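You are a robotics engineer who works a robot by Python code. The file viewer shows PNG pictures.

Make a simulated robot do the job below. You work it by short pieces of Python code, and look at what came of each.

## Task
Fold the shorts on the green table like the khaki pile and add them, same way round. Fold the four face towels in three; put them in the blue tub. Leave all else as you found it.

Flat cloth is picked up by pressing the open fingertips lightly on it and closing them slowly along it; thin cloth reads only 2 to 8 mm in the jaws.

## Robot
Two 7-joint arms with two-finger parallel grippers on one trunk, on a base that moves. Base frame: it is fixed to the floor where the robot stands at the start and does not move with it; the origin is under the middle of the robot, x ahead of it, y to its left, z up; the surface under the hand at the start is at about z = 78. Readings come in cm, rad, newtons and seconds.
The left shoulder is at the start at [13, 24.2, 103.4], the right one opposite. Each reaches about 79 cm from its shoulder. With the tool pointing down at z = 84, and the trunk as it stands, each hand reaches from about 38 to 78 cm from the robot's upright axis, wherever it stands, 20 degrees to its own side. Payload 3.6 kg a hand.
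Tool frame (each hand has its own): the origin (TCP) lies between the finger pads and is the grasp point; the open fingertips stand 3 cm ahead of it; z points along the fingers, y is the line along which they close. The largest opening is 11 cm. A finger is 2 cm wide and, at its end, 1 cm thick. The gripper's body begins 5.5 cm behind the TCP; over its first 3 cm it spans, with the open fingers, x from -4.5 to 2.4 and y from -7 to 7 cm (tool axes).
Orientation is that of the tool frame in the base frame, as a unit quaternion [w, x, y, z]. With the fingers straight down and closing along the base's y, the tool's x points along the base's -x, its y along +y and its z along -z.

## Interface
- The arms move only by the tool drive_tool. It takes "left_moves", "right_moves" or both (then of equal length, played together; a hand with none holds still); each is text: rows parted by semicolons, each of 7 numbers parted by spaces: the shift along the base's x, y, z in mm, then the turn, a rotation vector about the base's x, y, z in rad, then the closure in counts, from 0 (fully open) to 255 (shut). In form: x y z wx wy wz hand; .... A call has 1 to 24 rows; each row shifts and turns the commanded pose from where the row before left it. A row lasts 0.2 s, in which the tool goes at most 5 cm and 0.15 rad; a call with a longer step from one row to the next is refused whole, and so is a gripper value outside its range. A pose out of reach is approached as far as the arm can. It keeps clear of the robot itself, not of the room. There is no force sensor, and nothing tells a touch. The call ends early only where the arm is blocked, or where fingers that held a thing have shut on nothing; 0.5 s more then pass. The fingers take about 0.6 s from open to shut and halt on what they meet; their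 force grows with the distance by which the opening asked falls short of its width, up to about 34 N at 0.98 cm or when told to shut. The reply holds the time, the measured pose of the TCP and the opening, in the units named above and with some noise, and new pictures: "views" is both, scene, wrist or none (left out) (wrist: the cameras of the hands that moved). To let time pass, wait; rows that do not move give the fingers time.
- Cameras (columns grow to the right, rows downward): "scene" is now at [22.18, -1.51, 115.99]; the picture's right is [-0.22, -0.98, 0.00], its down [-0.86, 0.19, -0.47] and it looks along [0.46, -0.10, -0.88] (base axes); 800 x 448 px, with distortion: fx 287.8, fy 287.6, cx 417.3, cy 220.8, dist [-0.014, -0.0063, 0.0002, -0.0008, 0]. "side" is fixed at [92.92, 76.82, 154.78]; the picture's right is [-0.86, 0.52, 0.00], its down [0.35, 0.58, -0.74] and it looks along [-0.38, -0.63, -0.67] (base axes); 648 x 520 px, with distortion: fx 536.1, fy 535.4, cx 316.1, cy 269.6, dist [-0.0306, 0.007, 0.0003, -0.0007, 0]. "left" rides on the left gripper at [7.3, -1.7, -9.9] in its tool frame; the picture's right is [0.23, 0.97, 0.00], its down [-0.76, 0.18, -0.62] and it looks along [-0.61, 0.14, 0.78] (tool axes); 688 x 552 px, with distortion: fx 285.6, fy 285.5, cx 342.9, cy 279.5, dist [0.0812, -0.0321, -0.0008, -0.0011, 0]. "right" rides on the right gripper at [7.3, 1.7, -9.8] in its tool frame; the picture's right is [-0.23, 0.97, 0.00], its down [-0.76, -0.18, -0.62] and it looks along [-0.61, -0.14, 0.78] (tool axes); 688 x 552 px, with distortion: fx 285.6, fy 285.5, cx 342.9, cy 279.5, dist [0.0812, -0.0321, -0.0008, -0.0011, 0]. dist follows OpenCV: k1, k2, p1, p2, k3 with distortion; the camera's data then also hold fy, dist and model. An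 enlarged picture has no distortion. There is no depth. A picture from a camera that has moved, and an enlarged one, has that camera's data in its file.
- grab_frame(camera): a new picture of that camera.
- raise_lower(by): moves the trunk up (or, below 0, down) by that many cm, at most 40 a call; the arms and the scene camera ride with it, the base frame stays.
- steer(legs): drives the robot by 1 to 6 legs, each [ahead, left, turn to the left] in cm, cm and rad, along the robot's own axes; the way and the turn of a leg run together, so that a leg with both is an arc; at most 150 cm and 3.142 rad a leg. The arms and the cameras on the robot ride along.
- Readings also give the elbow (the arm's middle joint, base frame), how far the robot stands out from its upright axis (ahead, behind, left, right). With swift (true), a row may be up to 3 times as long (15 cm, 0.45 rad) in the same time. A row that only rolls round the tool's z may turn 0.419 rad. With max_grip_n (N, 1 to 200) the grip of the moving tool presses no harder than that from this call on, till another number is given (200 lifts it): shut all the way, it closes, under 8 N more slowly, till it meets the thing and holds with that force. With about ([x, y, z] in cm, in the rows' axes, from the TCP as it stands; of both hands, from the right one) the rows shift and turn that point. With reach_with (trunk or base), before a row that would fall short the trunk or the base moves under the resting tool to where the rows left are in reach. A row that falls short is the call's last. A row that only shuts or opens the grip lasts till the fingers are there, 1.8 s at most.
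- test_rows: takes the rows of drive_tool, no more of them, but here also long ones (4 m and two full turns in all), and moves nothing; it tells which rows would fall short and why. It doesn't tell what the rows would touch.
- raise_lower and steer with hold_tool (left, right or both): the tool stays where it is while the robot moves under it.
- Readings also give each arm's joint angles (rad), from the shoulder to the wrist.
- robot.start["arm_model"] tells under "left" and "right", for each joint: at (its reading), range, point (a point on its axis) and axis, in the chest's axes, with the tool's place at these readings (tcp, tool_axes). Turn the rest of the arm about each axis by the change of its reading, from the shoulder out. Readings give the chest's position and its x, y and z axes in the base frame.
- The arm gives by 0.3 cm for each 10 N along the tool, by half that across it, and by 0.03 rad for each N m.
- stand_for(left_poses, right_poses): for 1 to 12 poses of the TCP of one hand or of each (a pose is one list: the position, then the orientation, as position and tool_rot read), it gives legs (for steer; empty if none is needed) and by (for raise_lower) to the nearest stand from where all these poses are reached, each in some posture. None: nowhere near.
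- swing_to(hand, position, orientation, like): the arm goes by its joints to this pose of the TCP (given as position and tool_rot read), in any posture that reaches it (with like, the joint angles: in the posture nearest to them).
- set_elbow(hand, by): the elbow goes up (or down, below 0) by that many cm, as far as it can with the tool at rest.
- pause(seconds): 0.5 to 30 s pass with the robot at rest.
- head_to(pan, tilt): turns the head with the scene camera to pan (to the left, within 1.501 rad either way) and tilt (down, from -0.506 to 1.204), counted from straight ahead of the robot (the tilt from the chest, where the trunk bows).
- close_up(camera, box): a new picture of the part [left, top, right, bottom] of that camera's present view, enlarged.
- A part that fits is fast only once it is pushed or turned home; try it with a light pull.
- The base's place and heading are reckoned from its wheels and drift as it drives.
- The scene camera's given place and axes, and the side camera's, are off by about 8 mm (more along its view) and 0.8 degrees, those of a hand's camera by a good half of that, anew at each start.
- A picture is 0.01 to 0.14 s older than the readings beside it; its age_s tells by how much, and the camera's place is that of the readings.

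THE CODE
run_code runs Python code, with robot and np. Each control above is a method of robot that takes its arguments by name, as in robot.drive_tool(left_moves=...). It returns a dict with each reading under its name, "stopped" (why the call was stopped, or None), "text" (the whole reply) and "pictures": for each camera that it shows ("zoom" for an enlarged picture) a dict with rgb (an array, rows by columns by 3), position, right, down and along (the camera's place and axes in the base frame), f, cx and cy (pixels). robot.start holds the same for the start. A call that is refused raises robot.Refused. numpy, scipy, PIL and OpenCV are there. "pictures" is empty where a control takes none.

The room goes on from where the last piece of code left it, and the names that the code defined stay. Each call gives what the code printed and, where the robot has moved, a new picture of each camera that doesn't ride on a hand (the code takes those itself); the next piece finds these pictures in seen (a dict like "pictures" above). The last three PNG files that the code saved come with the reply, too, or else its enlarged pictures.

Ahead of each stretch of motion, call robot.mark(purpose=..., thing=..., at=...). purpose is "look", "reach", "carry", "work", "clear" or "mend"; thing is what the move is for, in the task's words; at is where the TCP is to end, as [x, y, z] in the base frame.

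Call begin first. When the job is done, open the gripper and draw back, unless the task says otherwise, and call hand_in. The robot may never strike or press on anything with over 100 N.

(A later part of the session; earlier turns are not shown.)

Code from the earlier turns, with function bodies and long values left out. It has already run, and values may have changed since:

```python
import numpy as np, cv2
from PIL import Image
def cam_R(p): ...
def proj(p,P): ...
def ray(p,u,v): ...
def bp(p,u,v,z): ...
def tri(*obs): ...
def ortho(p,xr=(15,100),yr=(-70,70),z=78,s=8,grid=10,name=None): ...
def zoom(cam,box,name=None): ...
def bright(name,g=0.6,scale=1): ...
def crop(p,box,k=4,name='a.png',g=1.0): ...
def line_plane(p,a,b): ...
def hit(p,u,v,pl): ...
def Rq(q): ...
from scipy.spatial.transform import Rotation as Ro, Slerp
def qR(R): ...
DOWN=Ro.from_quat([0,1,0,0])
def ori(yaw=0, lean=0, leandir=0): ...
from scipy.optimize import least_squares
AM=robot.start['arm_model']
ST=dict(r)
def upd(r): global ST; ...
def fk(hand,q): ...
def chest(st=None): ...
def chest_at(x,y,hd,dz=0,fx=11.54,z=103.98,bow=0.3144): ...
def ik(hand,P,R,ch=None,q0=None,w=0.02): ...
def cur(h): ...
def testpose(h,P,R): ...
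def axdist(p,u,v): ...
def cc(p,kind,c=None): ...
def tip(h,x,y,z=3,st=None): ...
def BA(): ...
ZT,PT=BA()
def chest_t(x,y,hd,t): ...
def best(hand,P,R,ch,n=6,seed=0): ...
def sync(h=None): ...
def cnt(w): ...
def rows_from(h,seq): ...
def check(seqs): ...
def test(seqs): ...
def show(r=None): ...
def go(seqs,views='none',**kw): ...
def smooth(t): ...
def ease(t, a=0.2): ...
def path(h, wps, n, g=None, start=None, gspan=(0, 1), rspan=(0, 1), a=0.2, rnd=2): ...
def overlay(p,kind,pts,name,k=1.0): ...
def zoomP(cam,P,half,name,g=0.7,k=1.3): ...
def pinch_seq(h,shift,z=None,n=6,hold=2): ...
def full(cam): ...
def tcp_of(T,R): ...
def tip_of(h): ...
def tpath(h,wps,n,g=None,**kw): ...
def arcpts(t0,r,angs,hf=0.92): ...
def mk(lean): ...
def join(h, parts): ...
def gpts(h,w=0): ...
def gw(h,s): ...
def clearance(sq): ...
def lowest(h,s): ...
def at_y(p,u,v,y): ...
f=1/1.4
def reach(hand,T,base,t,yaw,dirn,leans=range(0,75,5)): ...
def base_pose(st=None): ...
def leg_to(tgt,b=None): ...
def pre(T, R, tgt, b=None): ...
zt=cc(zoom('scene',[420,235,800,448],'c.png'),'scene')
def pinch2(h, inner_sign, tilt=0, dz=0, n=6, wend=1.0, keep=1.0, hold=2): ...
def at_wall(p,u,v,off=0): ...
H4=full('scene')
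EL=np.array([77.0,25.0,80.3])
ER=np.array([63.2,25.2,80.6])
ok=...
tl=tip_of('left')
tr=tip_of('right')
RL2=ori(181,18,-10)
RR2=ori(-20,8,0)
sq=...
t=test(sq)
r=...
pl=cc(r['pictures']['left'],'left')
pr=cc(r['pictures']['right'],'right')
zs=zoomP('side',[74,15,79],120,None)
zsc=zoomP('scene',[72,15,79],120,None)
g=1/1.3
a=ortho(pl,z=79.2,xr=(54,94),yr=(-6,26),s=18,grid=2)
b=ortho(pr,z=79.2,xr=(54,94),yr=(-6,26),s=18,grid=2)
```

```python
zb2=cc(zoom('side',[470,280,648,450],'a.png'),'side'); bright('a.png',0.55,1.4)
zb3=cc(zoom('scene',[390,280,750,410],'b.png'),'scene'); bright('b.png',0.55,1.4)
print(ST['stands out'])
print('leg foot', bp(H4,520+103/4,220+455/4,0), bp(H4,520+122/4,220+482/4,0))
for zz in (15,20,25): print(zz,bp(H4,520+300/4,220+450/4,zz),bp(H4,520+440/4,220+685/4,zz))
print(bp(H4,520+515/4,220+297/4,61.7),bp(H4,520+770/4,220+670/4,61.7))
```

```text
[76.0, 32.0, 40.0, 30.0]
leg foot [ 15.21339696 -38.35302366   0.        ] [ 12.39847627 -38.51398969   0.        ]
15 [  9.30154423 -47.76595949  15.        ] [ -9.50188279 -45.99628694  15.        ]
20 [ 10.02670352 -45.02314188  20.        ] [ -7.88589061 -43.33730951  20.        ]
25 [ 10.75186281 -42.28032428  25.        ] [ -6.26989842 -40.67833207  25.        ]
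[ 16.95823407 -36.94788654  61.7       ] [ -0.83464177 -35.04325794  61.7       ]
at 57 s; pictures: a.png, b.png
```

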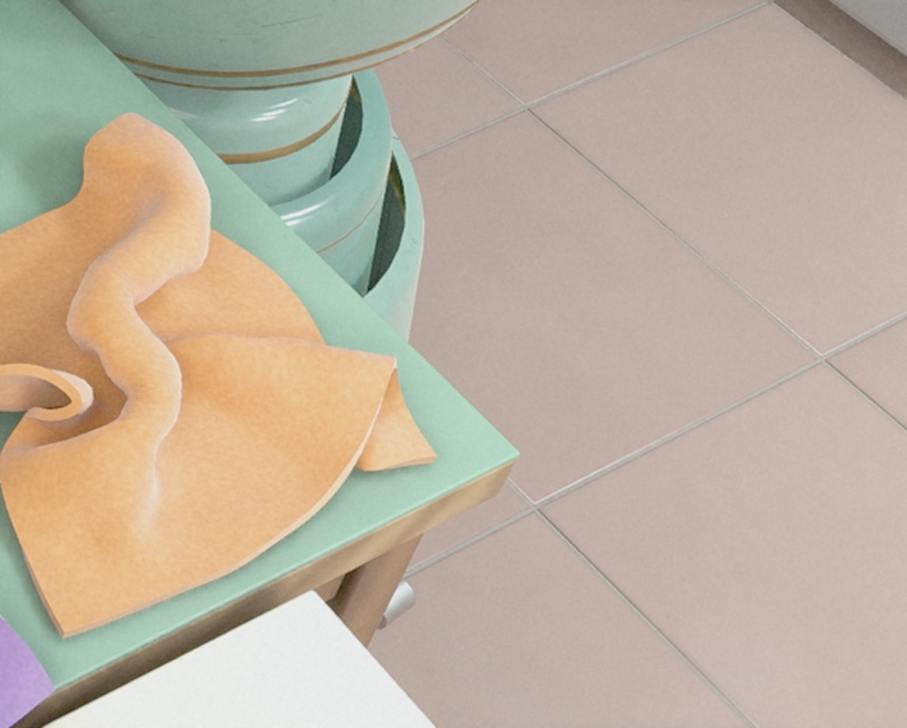

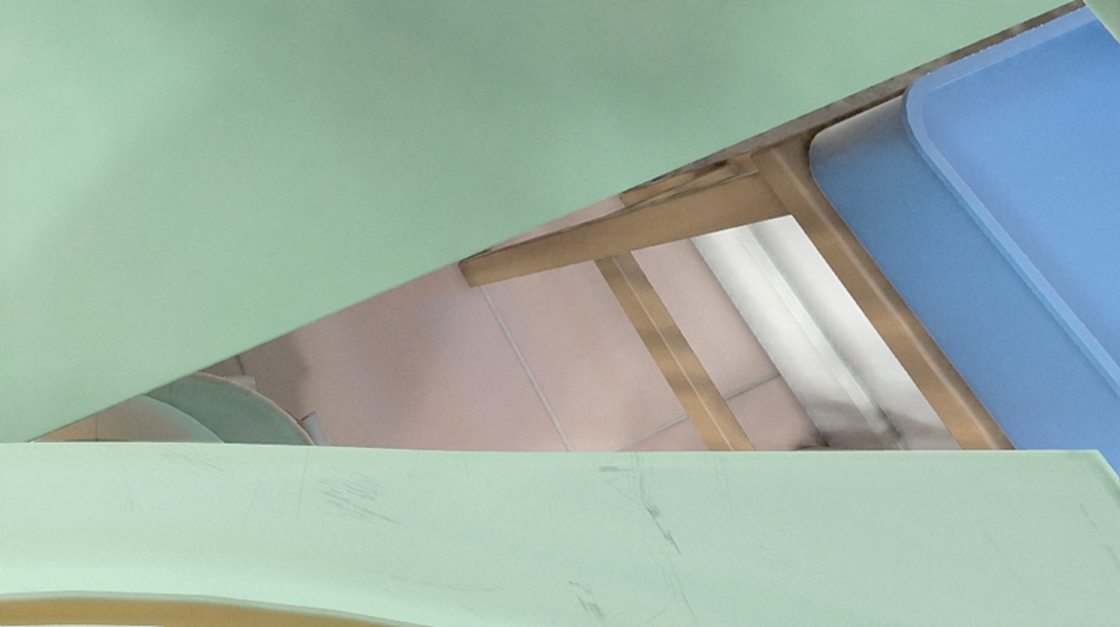

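```python
b=base_pose()
def inrob(P,b=b): return np.round(Ro.from_euler('z',-b[2],degrees=True).apply(np.array(P)-[b[0],b[1],0]),1)
for uv in [(328,440),(312,414),(250,378),(310,435),(200,373)]:
    print(uv,[inrob(bp(zb3,uv[0]*f,uv[1]*f,zz))[:2] for zz in (3,15,30)])
print('caster',inrob(bp(zb2,410*f,595*f,4)))
for base,t in [((5,-10,-48),5),((5,-11,-45),5),((5,-11,-50),5),((5,-11,-55),5)]:
    print(base,t,'place L',reach('left',[79.5,-53,82.3],base,t,181,-35),reach('left',[79.5,-53,82.3],base,t,181,-50),'R',reach('right',[58.5,-51,82.3],base,t,-25,-15))
print('pick',reach('left',[84,7,79],tuple(b),5,180,-10),reach('left',[84,7,79],tuple(b),5,170,-15),reach('right',[63,8,79],tuple(b),5,-20,0))
```

```text
(328, 440) [array([ 12.9, -27.4]), array([ 13.7, -24.7]), array([ 14.6, -21.3])]
(312, 414) [array([ 15.6, -25.9]), array([ 16.1, -23.3]), array([ 16.7, -20.1])]
(250, 378) [array([ 19.5, -18.9]), array([ 19.5, -17. ]), array([ 19.6, -14.7])]
(310, 435) [array([ 13.5, -25.4]), array([ 14.1, -22.9]), array([ 15. , -19.7])]
(200, 373) [array([ 20. , -12.8]), array([ 20.1, -11.6]), array([ 20.1, -10. ])]
caster [-28.7   2.2   4. ]
(5, -10, -48) 5 place L (35, array([ 1.6 ,  0.3 , -1.3 ,  0.65, -2.55,  1.19,  0.97])) (35, array([ 1.57,  0.36, -1.19,  0.68, -2.42,  1.13,  0.88])) R (20, array([ 1.74, -0.29, -1.64,  0.63, -2.09,  1.36, -2.97]))
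(5, -11, -45) 5 place L (35, array([ 1.62,  0.21, -1.31,  0.56, -2.52,  1.16,  0.93])) (35, array([ 1.58,  0.27, -1.2 ,  0.6 , -2.39,  1.11,  0.84])) R (15, array([ 1.88, -0.3 , -2.05,  0.61, -1.57,  1.29, -2.97]))
(5, -11, -50) 5 place L (30, array([ 1.62,  0.36, -1.3 ,  0.66, -2.49,  1.29,  0.88])) (30, array([ 1.59,  0.41, -1.21,  0.68, -2.38,  1.24,  0.81])) R (25, array([ 1.72, -0.27, -1.63,  0.76, -2.17,  1.27, -2.83]))
(5, -11, -55) 5 place L (20, array([ 1.68,  0.37, -1.31,  0.41, -2.36,  1.43,  0.63])) (20, array([ 1.66,  0.4 , -1.25,  0.43, -2.3 ,  1.41,  0.59])) R (35, array([ 1.67, -0.3 , -1.64,  0.85, -2.29,  1.08, -2.66]))
pick (15, array([ 1.64,  0.21, -1.4 ,  0.58, -2.38,  1.52,  0.38])) (15, array([ 1.64,  0.23, -1.41,  0.6 , -2.35,  1.5 ,  0.21])) (5, array([ 1.71, -0.32, -1.7 ,  0.82, -2.13,  1.63, -2.56]))
at 57 s; pictures: none, as the robot has not moved
```

```python
def ori2(yaw,across,along):
    # closing axis at azimuth yaw+90; 'across' = lean (deg) toward azimuth yaw; 'along' = lean toward the closing azimuth
    Rz=Ro.from_euler('z',yaw,degrees=True)
    return Rz*Ro.from_euler('x',along,degrees=True)*Ro.from_euler('y',-across,degrees=True)*DOWN
def flip(R): return R*Ro.from_euler('z',180,degrees=True)
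def tipz(T,R,w):
    out=[]
    for s in (1,-1):
        c=[np.array(T)+R.apply([x,s*y,0]) for x in (-.9,.9) for y in (w/2,w/2+.8)]
        out.append((np.round(np.array(T)+R.apply([0,s*w/2,0]),2),round(min(p[2] for p in c),2)))
    return out
RLc=flip(ori2(-3,18,7)); RRc=ori2(-11,10,7)
gL=np.array([84.0,6.9,78.67]); gR=np.array([63.2,8.0,78.88])
print(tipz(gL,RLc,6.96),tipz(gR,RRc,6.96))
sq={'left':tpath('left',[(gL+[-0.5,0,3],None),(gL,RLc)],6),'right':tpath('right',[(gR+[-0.3,-0.3,3],None),(gR,RRc)],6)}
print(clearance(sq),gw('left',sq['left'][-1])[:,0].max()); t=test(sq); print(t)
if 'every' in t:
    robot.mark(purpose="reach", thing="shorts", at=list(sq['left'][-1][0]))
    r=go(sq,'wrist')
    Image.fromarray(np.hstack([r['pictures']['left']['rgb'],r['pictures']['right']['rgb']])).save('a.png')
```

```text
[(array([83.82,  3.45, 78.25]), np.float64(77.87)), (array([84.18, 10.35, 79.09]), np.float64(78.82))] [(array([63.86, 11.39, 79.3 ]), np.float64(79.15)), (array([62.54,  4.61, 78.46]), np.float64(78.2))]
[5.4, 6.2, 7.0, 7.6, 7.9, 8.1] 89.89410762740069
every row is in reach
left [83.0, 6.53, 81.56] err [-0.06 -0.07  0.06] 0.002 w 6.96 q [ 1.66  0.08 -1.51  0.41 -2.44  1.54  0.32]
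right [62.59, 7.75, 81.91] err [-0.03  0.    0.1 ] 0.002 w 6.96 q [ 1.68 -0.19 -1.65  1.04 -2.19  1.5  -2.55]
t 58.7 stopped None base [7.04, 19.07, -0.435] chest [14.83, 15.02, 109.03]
at 59 s; pictures: scene, side, a.png
```

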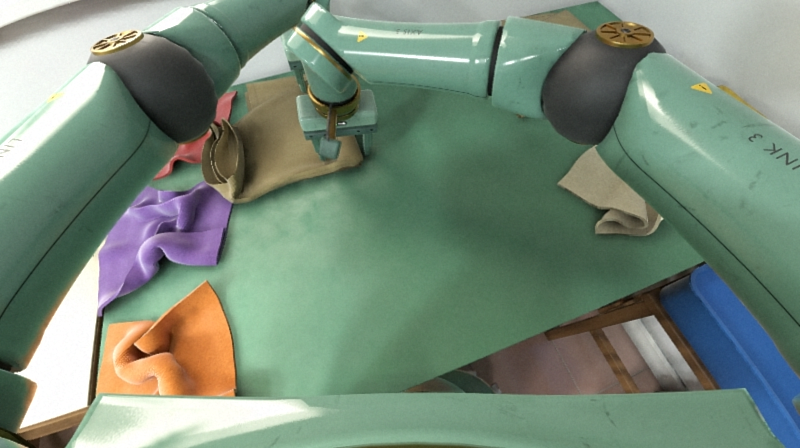

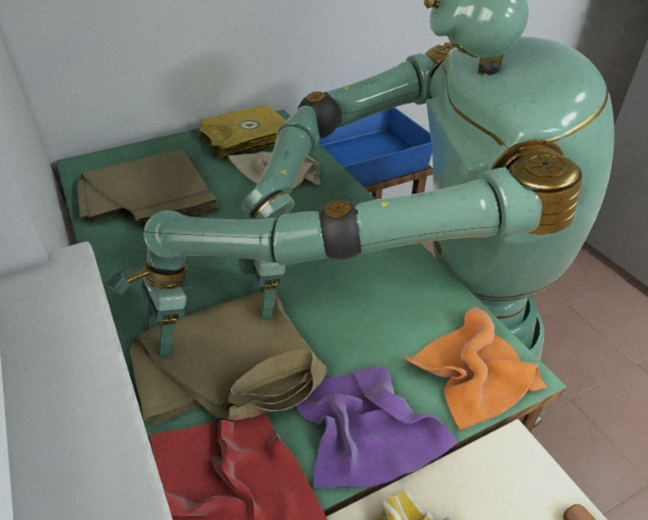

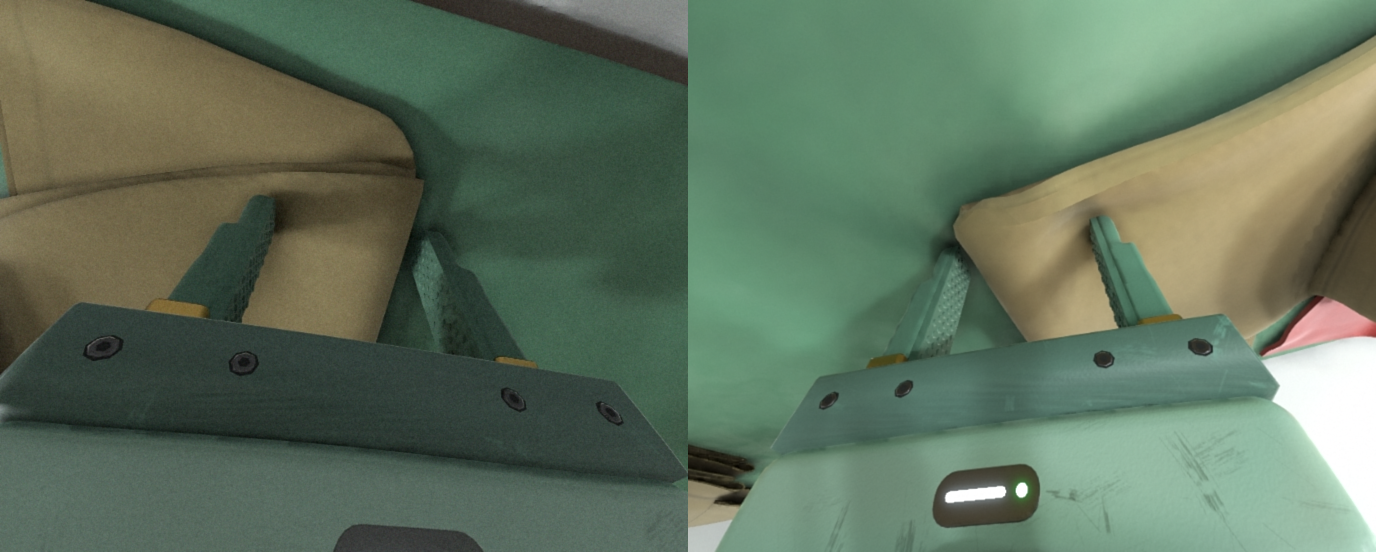

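```python
sq={'left':pinch2('left',-1,0,-0.22,n=7,wend=2.0),'right':pinch2('right',1,0,-0.18,n=7,wend=2.0)}
t=test(sq); print(t)
if 'every' in t:
    r=go(sq,'wrist')
    Image.fromarray(np.hstack([r['pictures']['left']['rgb'],r['pictures']['right']['rgb']])).save('a.png')
    zoomP('side',[74,10,79],100,'b.png'); zoomP('left',tip_of('left')+[1.5,0,0.5],110,'c.png');
```

```text
every row is in reach
left [83.13, 8.99, 81.9] err [-0.06 -0.09  0.31] 0.008 w 0.84 q [ 1.66  0.23 -1.53  0.66 -2.46  1.58  0.39]
right [63.06, 10.23, 82.11] err [-0.03  0.05  0.17] 0.007 w 1.05 q [ 1.68 -0.27 -1.65  0.95 -2.18  1.49 -2.56]
t 66.4 stopped None base [7.05, 19.07, -0.435] chest [14.78, 15.07, 109.03]
at 67 s; pictures: scene, side, a.png, b.png, c.png
```

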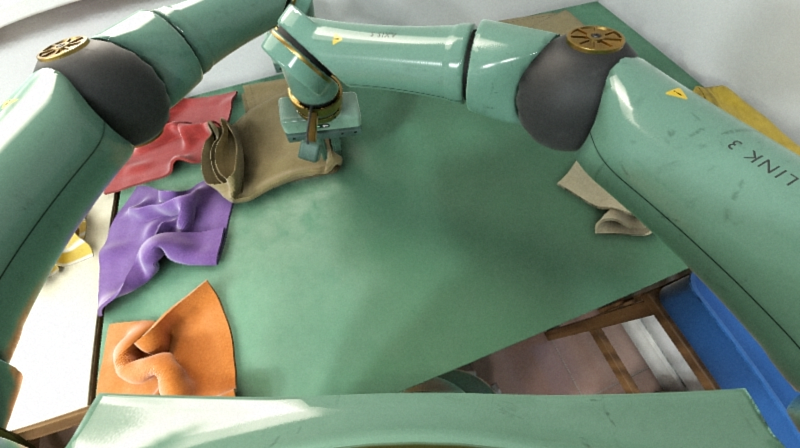

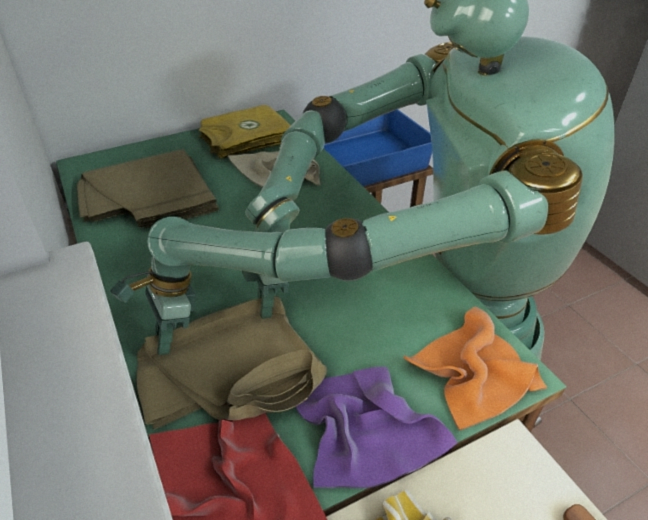

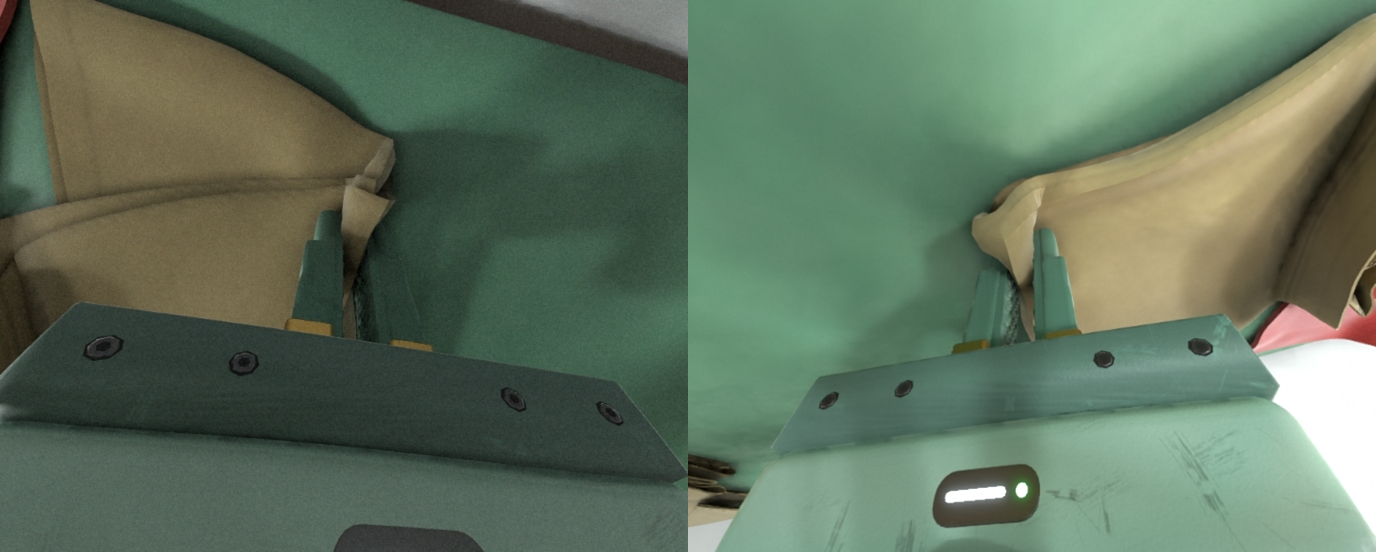

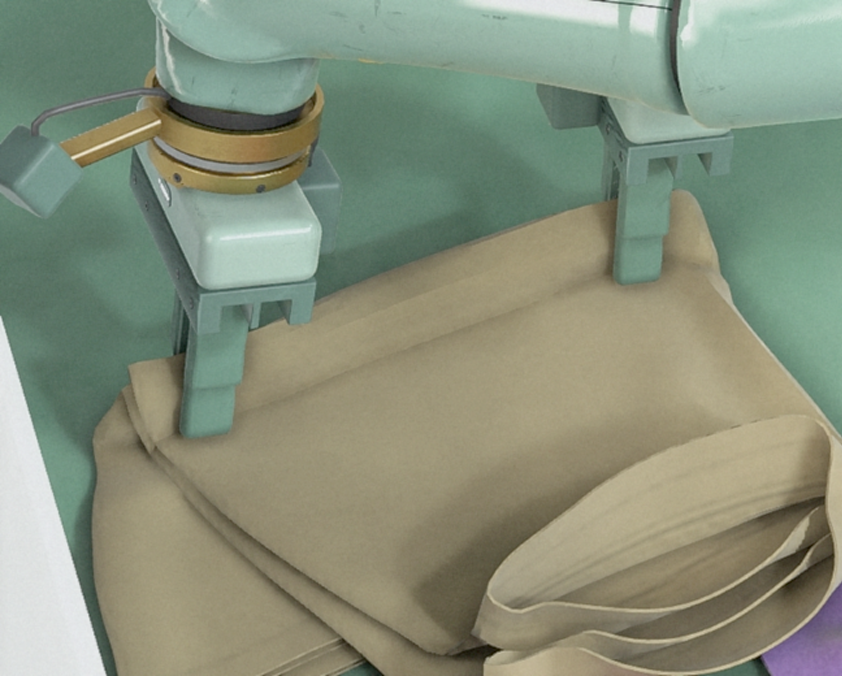

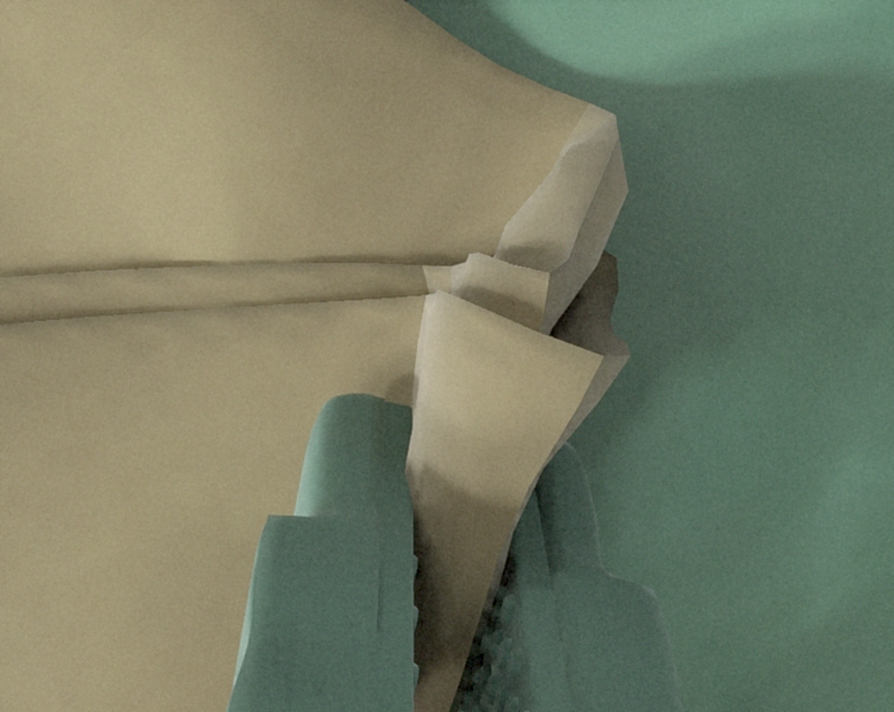

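```python
def ikm(hand,T,R,base,t,q0=None):
    ch=chest_t(base[0],base[1],base[2],t); c,Rc=ch
    q0=np.array(q0 if q0 is not None else ST[hand+'_joint angles'])
    P=tcp_of(T,R); Pl=Rc.T@(P-c); Rl=Rc.T@R.as_matrix(); rg=np.array(AM[hand]['range']); lo=rg[:,0]+0.08; hi=rg[:,1]-0.08; lo[3]=0.42
    def f(q):
        p,Rt,_=fk(hand,q); return np.r_[p-Pl,20*Ro.from_matrix(Rt@Rl.T).as_rotvec(),0.003*(q-q0)]
    s=least_squares(f,np.clip(q0,lo+1e-3,hi-1e-3),bounds=(lo,hi)); return round(float(np.linalg.norm(f(s.x)[:6])),1),np.round(s.x,2)
for hd in (-38,-42,-46,-50):
    base=(4.5,-11,hd)
    print(hd,'Lend',[(a,b_,ikm('left',[79.6,-53,82.3],flip(ori2(-5,a,b_)),base,5)[0]) for a,b_ in ((20,-25),(20,-32),(25,-30),(25,-38),(28,-42))])
    print('   Lstart',[(a,b_,ikm('left',[81.4,-33,104],flip(ori2(-5,a,b_)),base,5)[0]) for a,b_ in ((18,0),(20,-15),(25,-25))])
    print('   Rstart',[(y,a,b_,ikm('right',[60.4,-31,104],ori2(y,a,b_),base,5)[0]) for y,a,b_ in ((-12,15,7),(-15,25,10),(-20,25,15),(-20,35,15),(-20,35,25))])
    print('   Rend',[(y,a,b_,ikm('right',[58.6,-51,82.3],ori2(y,a,b_),base,5)[0]) for y,a,b_ in ((-12,10,0),(-18,15,0),(-25,20,0),(-18,20,10))])
```

```text
-38 Lend [(20, -25, 2.9), (20, -32, 2.0), (25, -30, 1.4), (25, -38, 0.4), (28, -42, 0.0)]
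   Lstart [(18, 0, 0.0), (20, -15, 0.0), (25, -25, 0.0)]
   Rstart [(-12, 15, 7, 0.8), (-15, 25, 10, 0.0), (-20, 25, 15, 0.0), (-20, 35, 15, 0.0), (-20, 35, 25, 0.0)]
   Rend [(-12, 10, 0, 2.0), (-18, 15, 0, 0.0), (-25, 20, 0, 0.0), (-18, 20, 10, 0.0)]
-42 Lend [(20, -25, 1.5), (20, -32, 0.6), (25, -30, 0.0), (25, -38, 0.0), (28, -42, 0.0)]
   Lstart [(18, 0, 0.0), (20, -15, 0.0), (25, -25, 0.0)]
   Rstart [(-12, 15, 7, 2.7), (-15, 25, 10, 0.3), (-20, 25, 15, 0.0), (-20, 35, 15, 0.0), (-20, 35, 25, 0.0)]
   Rend [(-12, 10, 0, 2.9), (-18, 15, 0, 0.6), (-25, 20, 0, 0.0), (-18, 20, 10, 0.0)]
-46 Lend [(20, -25, 0.2), (20, -32, 0.0), (25, -30, 0.0), (25, -38, 0.0), (28, -42, 0.0)]
   Lstart [(18, 0, 0.0), (20, -15, 0.0), (25, -25, 0.0)]
   Rstart [(-12, 15, 7, 4.8), (-15, 25, 10, 2.3), (-20, 25, 15, 1.6), (-20, 35, 15, 0.1), (-20, 35, 25, 0.0)]
   Rend [(-12, 10, 0, 3.9), (-18, 15, 0, 1.7), (-25, 20, 0, 0.0), (-18, 20, 10, 0.7)]
-50 Lend [(20, -25, 0.0), (20, -32, 0.0), (25, -30, 0.0), (25, -38, 0.0), (28, -42, 0.0)]
   Lstart [(18, 0, 0.0), (20, -15, 0.0), (25, -25, 0.0)]
   Rstart [(-12, 15, 7, 6.8), (-15, 25, 10, 4.4), (-20, 25, 15, 3.7), (-20, 35, 15, 2.3), (-20, 35, 25, 0.5)]
   Rend [(-12, 10, 0, 5.0), (-18, 15, 0, 2.9), (-25, 20, 0, 1.4), (-18, 20, 10, 1.7)]
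at 67 s; pictures: none, as the robot has not moved
```

```python
tl=tip_of('left'); tr=tip_of('right'); DH=np.linalg.norm((tl-tr)[:2]); print(tl,tr,DH)
def pair(mid,ang,z,d=None):
    d=d or DH; e=np.array([np.cos(np.radians(ang)),np.sin(np.radians(ang)),0]); m=np.array([mid[0],mid[1],z]); return m+e*d/2,m-e*d/2
wl,wr=zip(*[pair((73.7,10.2),-3.3,83),pair((72,13),1,94),pair((68.8,16.8),11,108)])
sq={'left':tpath('left',[(wl[0],None),(wl[1],None),(wl[2],flip(ori2(11,20,0)))],12),
    'right':tpath('right',[(wr[0],None),(wr[1],None),(wr[2],ori2(-3,22,14))],12)}
print(min(clearance(sq)),max(gw('left',s)[:,0].max() for s in sq['left'])); t=test(sq); print(t)
if 'every' in t:
    robot.mark(purpose="carry", thing="shorts", at=list(sq['left'][-1][0]))
    r=go(sq,'wrist')
    Image.fromarray(np.hstack([r['pictures']['left']['rgb'],r['pictures']['right']['rgb']])).save('a.png')
    zoomP('side',[69,17,95],130,'b.png')
```

```text
[84.12986463  9.37796475 78.75467336] [63.67346684 10.43577571 79.00467336] 20.483729512758785
8.0 89.90260680346769
every row is in reach
left [77.76, 18.5, 110.76] err [-0.09 -0.06 -0.06] 0.004 w 0.8 q [ 2.22  0.62 -1.58  1.23 -2.45  2.21  0.4 ]
right [57.63, 14.31, 110.7] err [0.04 0.08 0.  ] 0.004 w 1.01 q [ 2.17 -0.15 -1.33  1.3  -2.06  1.75 -2.51]
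t 69.5 stopped None base [7.04, 19.07, -0.435] chest [14.86, 15.06, 109.03]
at 71 s; pictures: scene, side, a.png, b.png
```

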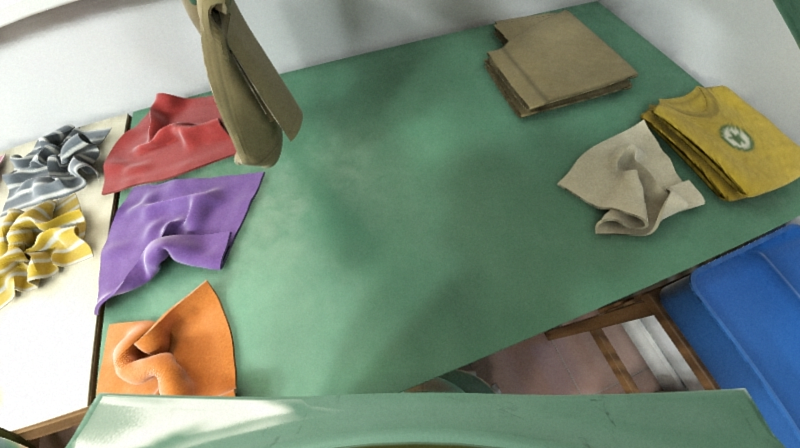

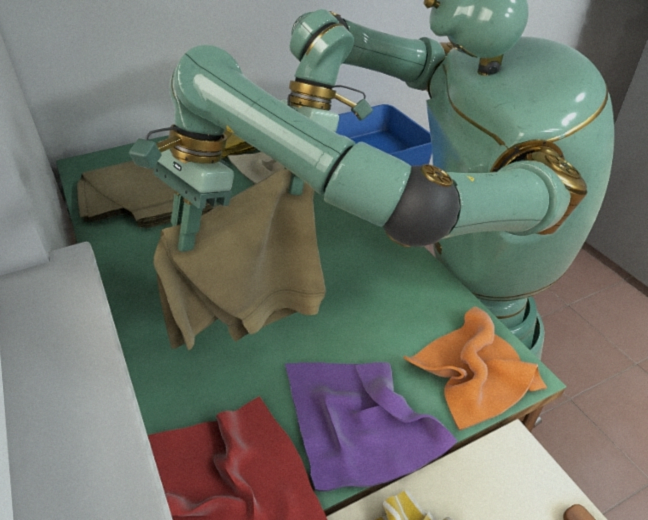

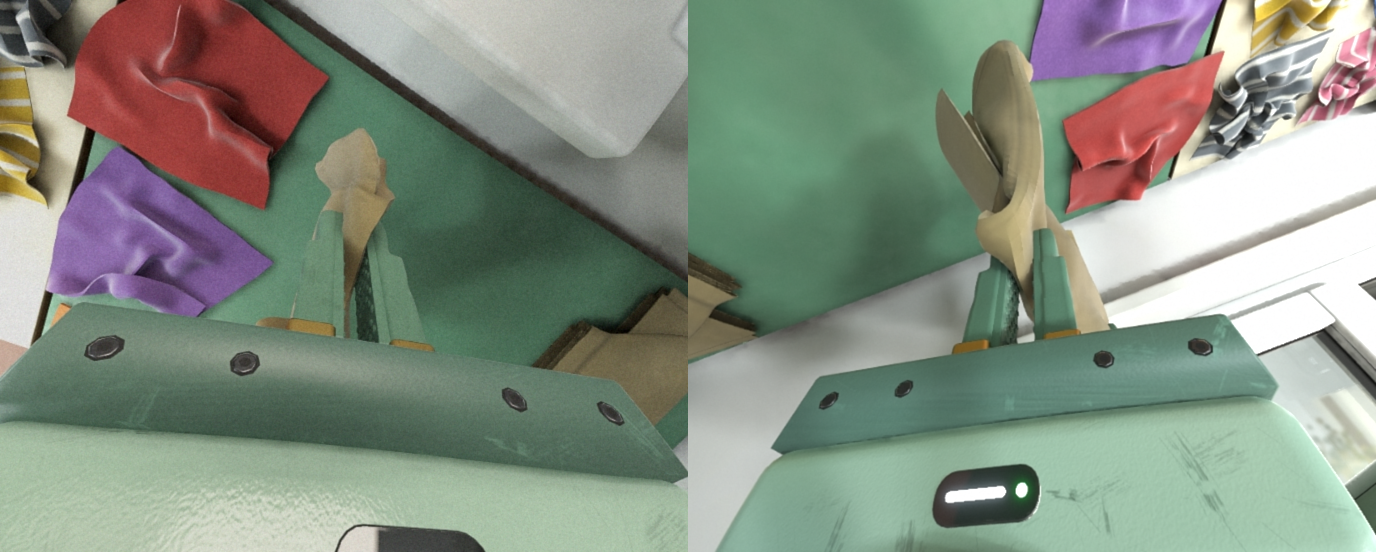

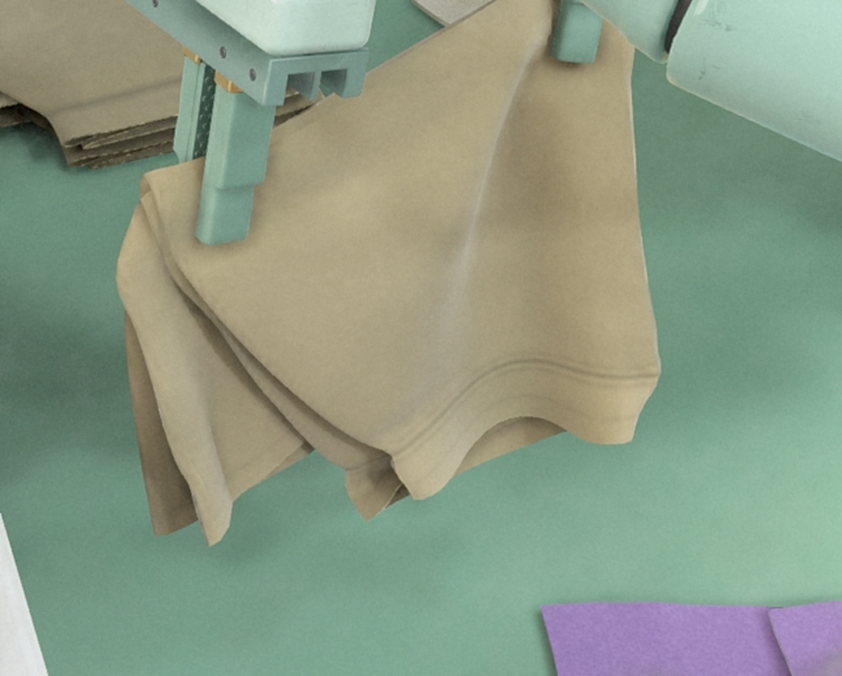

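```python
b=base_pose(); B3=np.array([4.3,-11,-42]); Bm=(b+B3)/2-[0.6,0,0]
legs=[leg_to(Bm,b),leg_to(B3,Bm)]; print(legs)
robot.mark(purpose="carry", thing="shorts", at=[72.5,-32.5,110.8])
r=upd(robot.steer(legs=legs)); sync(); show(); print(base_pose(), r['text'][-300:])
H5=full('scene'); pl=full('left'); pr=full('right')
Image.fromarray(np.hstack([pl['rgb'],pr['rgb']])).save('a.png')
zs=zoomP('side',[64,-32,92],90,'b.png')
```

```text
[[5.920111776221098, -14.04945332732607, -0.14721788163582047], [8.866208993433666, -12.293215461360182, -0.14721788163582042]]
left [72.35, -32.96, 110.78] err [0. 0. 0.] 0.0 w 0.8 q [ 2.22  0.62 -1.59  1.23 -2.45  2.21  0.4 ]
right [51.86, -31.02, 110.65] err [0. 0. 0.] 0.0 w 1.01 q [ 2.17 -0.15 -1.33  1.3  -2.06  1.75 -2.51]
t 75.4 stopped None base [4.7, -11.4, -0.741] chest [11.21, -17.62, 109.05]
[  4.50522401 -11.13506654 -42.32495159] .29, -50.3, 119.62]
trunk travel left (down, up): [-20.4, 55.9]
robot x, y, heading: [4.7, -11.4, -0.741]
stands out: [68.0, 32.0, 46.0, 30.0]
chest position: [11.21, -17.62, 109.05]
chest axes: [[0.7162, -0.6523, -0.2481], [0.6733, 0.7393, 0.0], [0.1834, -0.1671, 0.9687]]
head pan, tilt: [0.0, 1.1]
at 78 s; pictures: scene, side, a.png, b.png
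```

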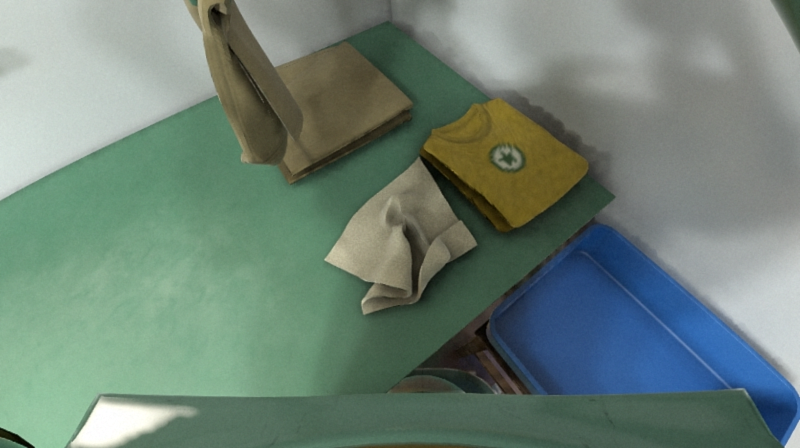

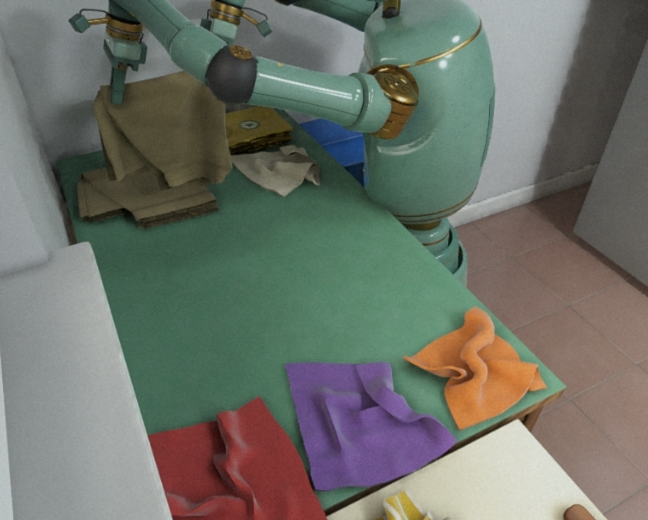

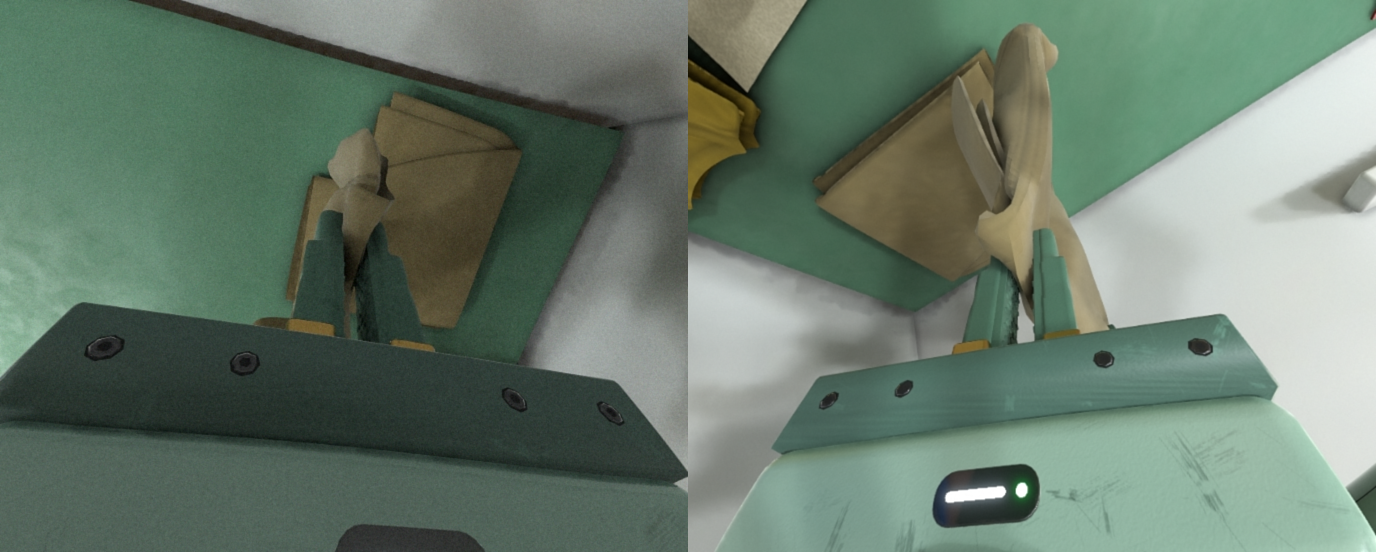

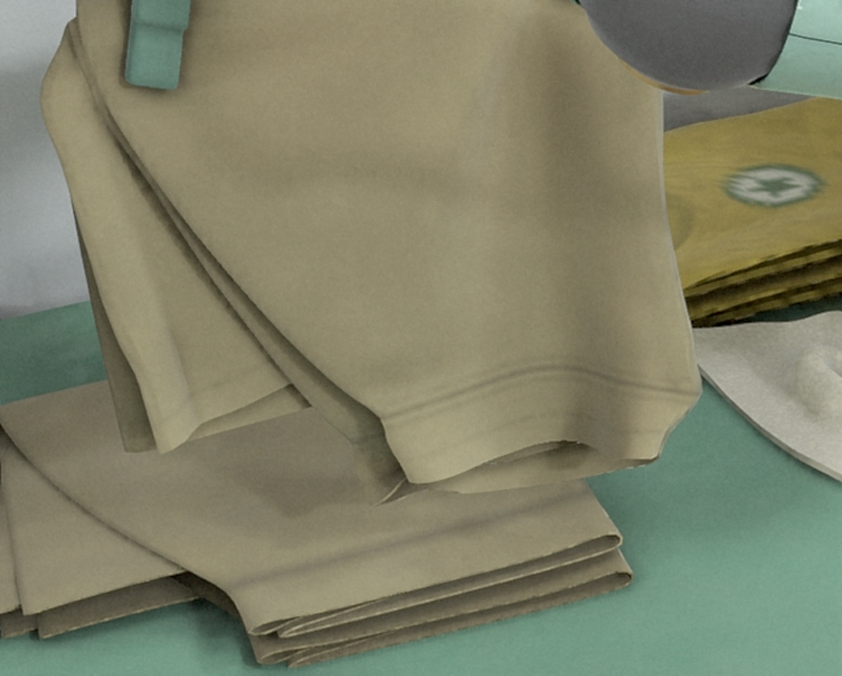

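```python
print('fold far', bp(pl,521,150,80.4), bp(H5,346,41,80.4))
print('fold near', bp(pr,816-688,203,80.4), bp(H5,412,101,80.6))
print('table corner', bp(pl,621,129,77.9), bp(H5,387,21,77.9), PT['G'])
print('waist near low', tri((zs,655*g,462*g),(H5,262,164)), tri((zs,697*g,400*g),(pr,1025-688,25)))
print('far', at_y(zs,377*g,503*g,-33),at_y(zs,410*g,482*g,-30), 'hem',at_y(zs,160*g,452*g,-33.5), at_y(zs,125*g,451*g,-35))
print('hem near', tri((H5,297,139),(pr,957-688,77)))
print(tip_of('left'),tip_of('right'))
```

```text
fold far [ 81.94269429 -58.24434103  80.4       ] [ 81.97884533 -58.91156958  80.4       ]
fold near [ 54.87361272 -56.00001747  80.4       ] [ 55.53909675 -56.15402791  80.6       ]
table corner [ 86.32560818 -73.50295851  77.9       ] [ 85.54840206 -74.18614935  77.9       ] [ 86.51327722 -74.47215706  77.73333791]
waist near low (array([ 55.74864959, -25.77798749,  86.05189125]), [np.float64(0.43539217542172376), np.float64(0.43539217542171305)]) (array([ 53.33401721, -24.13375469,  89.40137558]), [np.float64(0.07425001637441508), np.float64(0.07425001637442331)])
far [ 67.93069477 -33.          83.42336375] [ 66.78062544 -30.          85.96574151] hem [ 77.44010047 -33.5         89.37952208] [ 78.78801886 -35.          89.07393491]
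hem near (array([ 51.82043129, -31.05549273,  90.71441534]), [np.float64(0.6173586886582948), np.float64(0.6173586886582858)])
[ 73.3685789  -33.06331886 107.96010244] [ 53.14077751 -30.75715492 107.94990344]
at 78 s; pictures: none, as the robot has not moved
```

```python
def laydown(ra,rb,le,re_,n=20):
    mids=[((70.8,-26.6),106.8),((71.7,-27.3),104.3),((71.2,-32.5),98.3),((70.2,-43),91.5),((69.5,-50),85.5),((69.25,-52.7),82.6)]
    wl,wr=zip(*[pair(m,-5.5,z) for m,z in mids])
    L=[(wl[0],None),(wl[1],flip(ori2(-5,20,-5))),(wl[2],None),(wl[3],flip(ori2(-5,22,-20))),(wl[4],None),(wl[5],flip(ori2(-5,*le)))]
    Rr=[(wr[0],None),(wr[1],ori2(-20,ra,rb)),(wr[2],ori2(-20,ra-3,rb-5)),(wr[3],None),(wr[4],None),(wr[5]+[0,0,0.3],ori2(*re_))]
    return {'left':tpath('left',L,n,a=0.15),'right':tpath('right',Rr,n,a=0.15)}
for ra,rb in ((27,16),(30,20),(33,25),(36,30)):
    sq=laydown(ra,rb,(26,-32),(-24,20,0))
    try: t=test(sq)
    except AssertionError as e: t=str(e)
    print(ra,rb,min(clearance(sq)),round(max(gw('left',s)[:,0].max() for s in sq['left']),1),t[:330])
```

```text
27 16 7.3 87.4 right hand would fall short: row 5 (row 5: joint 2 at its end (1 is at the shoulder); short by 0.6 cm and 0.0 rad; another posture of the arm reaches the last pose; with reach_with the robot looks for a place from which the rows are in reach)
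30 20 7.3 87.4 every row is in reach
33 25 7.3 87.4 every row is in reach
36 30 7.3 87.4 every row is in reach
at 80 s; pictures: scene, side
```

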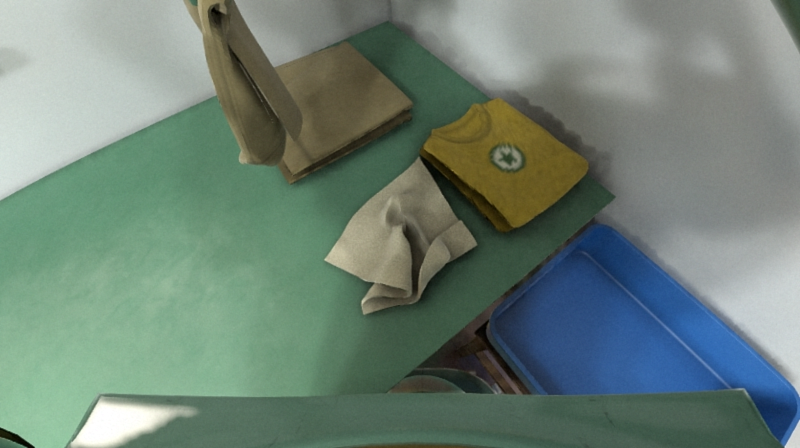

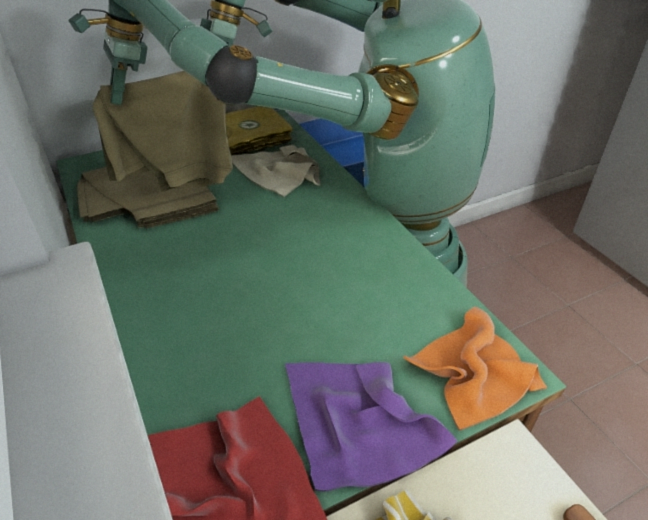

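```python
sq=laydown(30,20,(26,-32),(-24,20,0))
zs_=[(s[0]+s[1].apply([0,0,3]))[2] for s in sq['left']]; i1=int(np.argmax(np.array(zs_)<97.0))+1; print(i1,np.round(zs_,1))
robot.mark(purpose="carry", thing="shorts", at=list(sq['left'][-1][0]))
r=go({h:s[:i1] for h,s in sq.items()},'wrist'); rest={h:s[i1:] for h,s in sq.items()}
Image.fromarray(np.hstack([r['pictures']['left']['rgb'],r['pictures']['right']['rgb']])).save('a.png')
zs=zoomP('side',[70,-36,86],90,'b.png'); zoomP('scene',[66,-36,86],100,'c.png');
```

```text
10 [107.9 107.7 107.5 107.1 106.2 104.1 102.  100.   98.3  96.6  95.1  93.7
  92.2  90.6  89.   87.2  85.5  83.9  82.9  82.6]
left [80.14, -35.36, 99.31] err [ 0.02  0.1  -0.06] 0.005 w 0.8 q [ 1.87  0.66 -1.38  1.08 -2.39  1.71  0.59]
right [59.37, -34.32, 99.21] err [ 0.08  0.05 -0.02] 0.005 w 1.01 q [ 1.94 -0.24 -1.47  1.1  -2.18  1.48 -2.52]
t 82.2 stopped None base [4.7, -11.4, -0.741] chest [11.22, -17.57, 109.1]
at 83 s; pictures: scene, side, a.png, b.png, c.png
```

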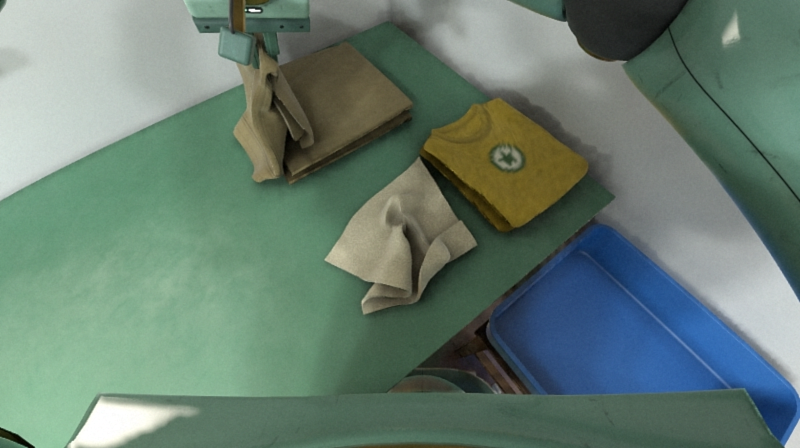

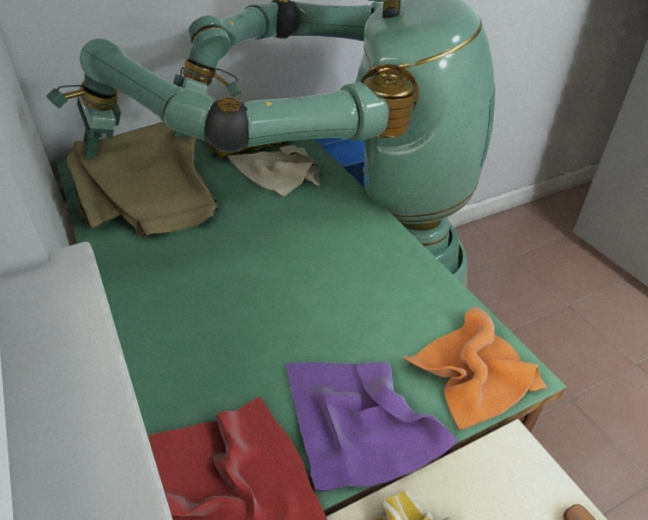

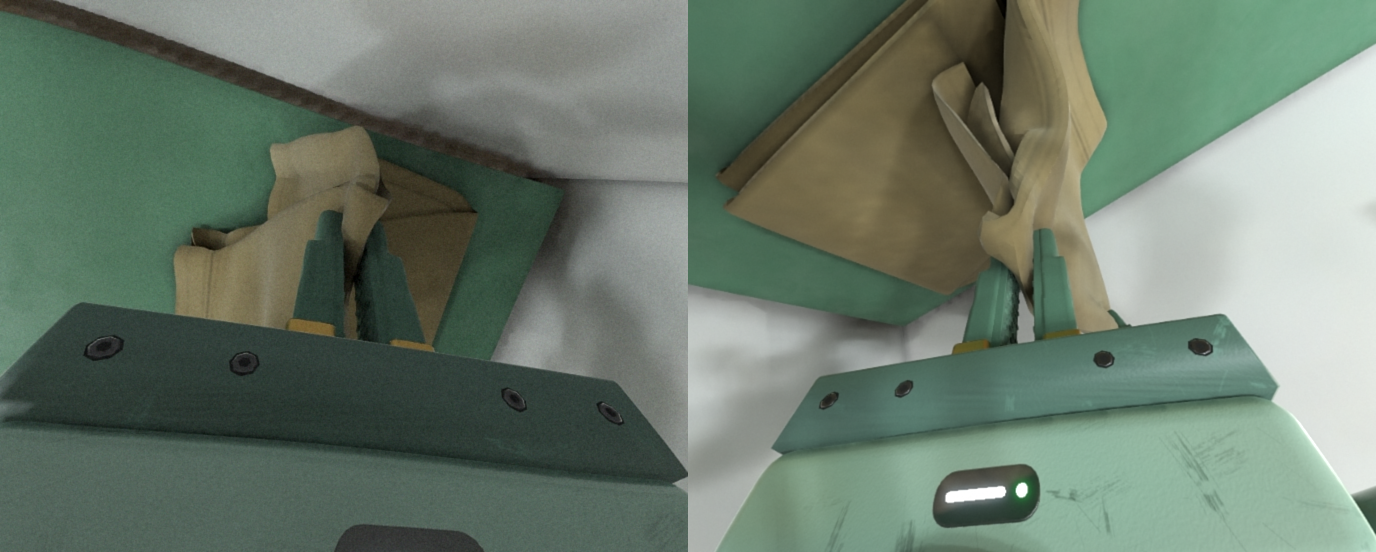

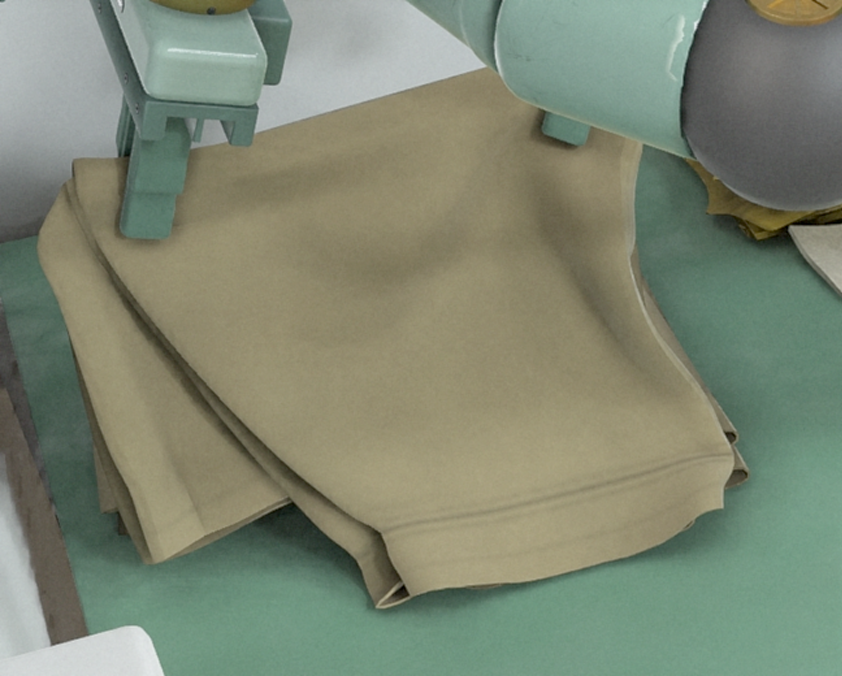

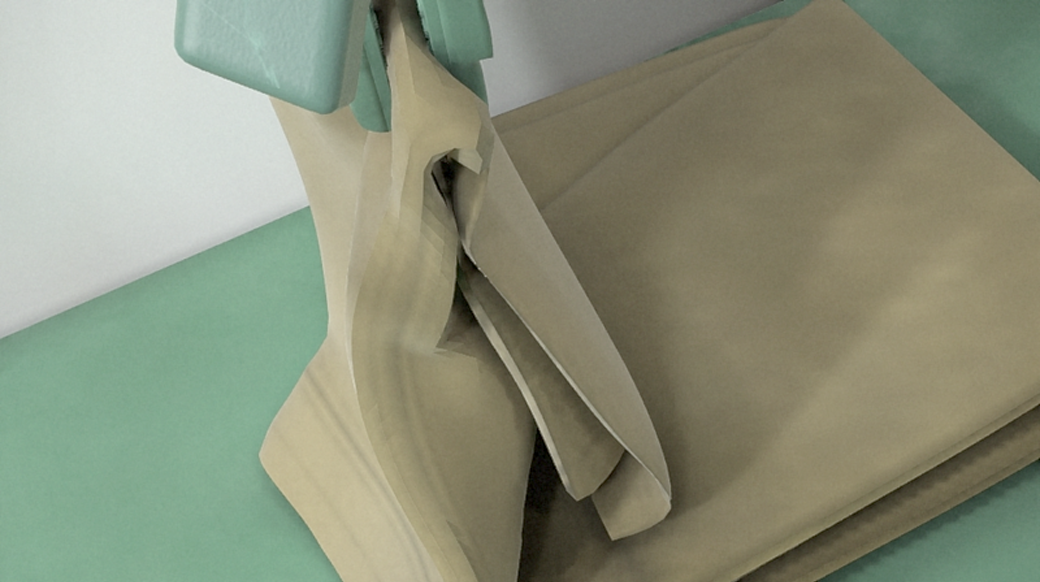

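```python
r=go(rest,'wrist')
Image.fromarray(np.hstack([r['pictures']['left']['rgb'],r['pictures']['right']['rgb']])).save('a.png')
zs=zoomP('side',[70,-42,82],90,'b.png'); zsc=zoomP('scene',[66,-42,82],110,'c.png');
```

```text
left [78.19, -52.0, 85.12] err [-0.07  0.14  0.23] 0.007 w 0.8 q [ 1.57  0.18 -1.14  0.52 -2.39  0.97  0.86]
right [58.07, -51.06, 85.84] err [-0.05  0.24  0.12] 0.008 w 1.01 q [ 1.77 -0.13 -1.68  0.83 -2.15  1.4  -2.85]
t 85.4 stopped None base [4.7, -11.4, -0.741] chest [11.11, -17.5, 109.11]
at 89 s; pictures: scene, side, a.png, b.png, c.png
```

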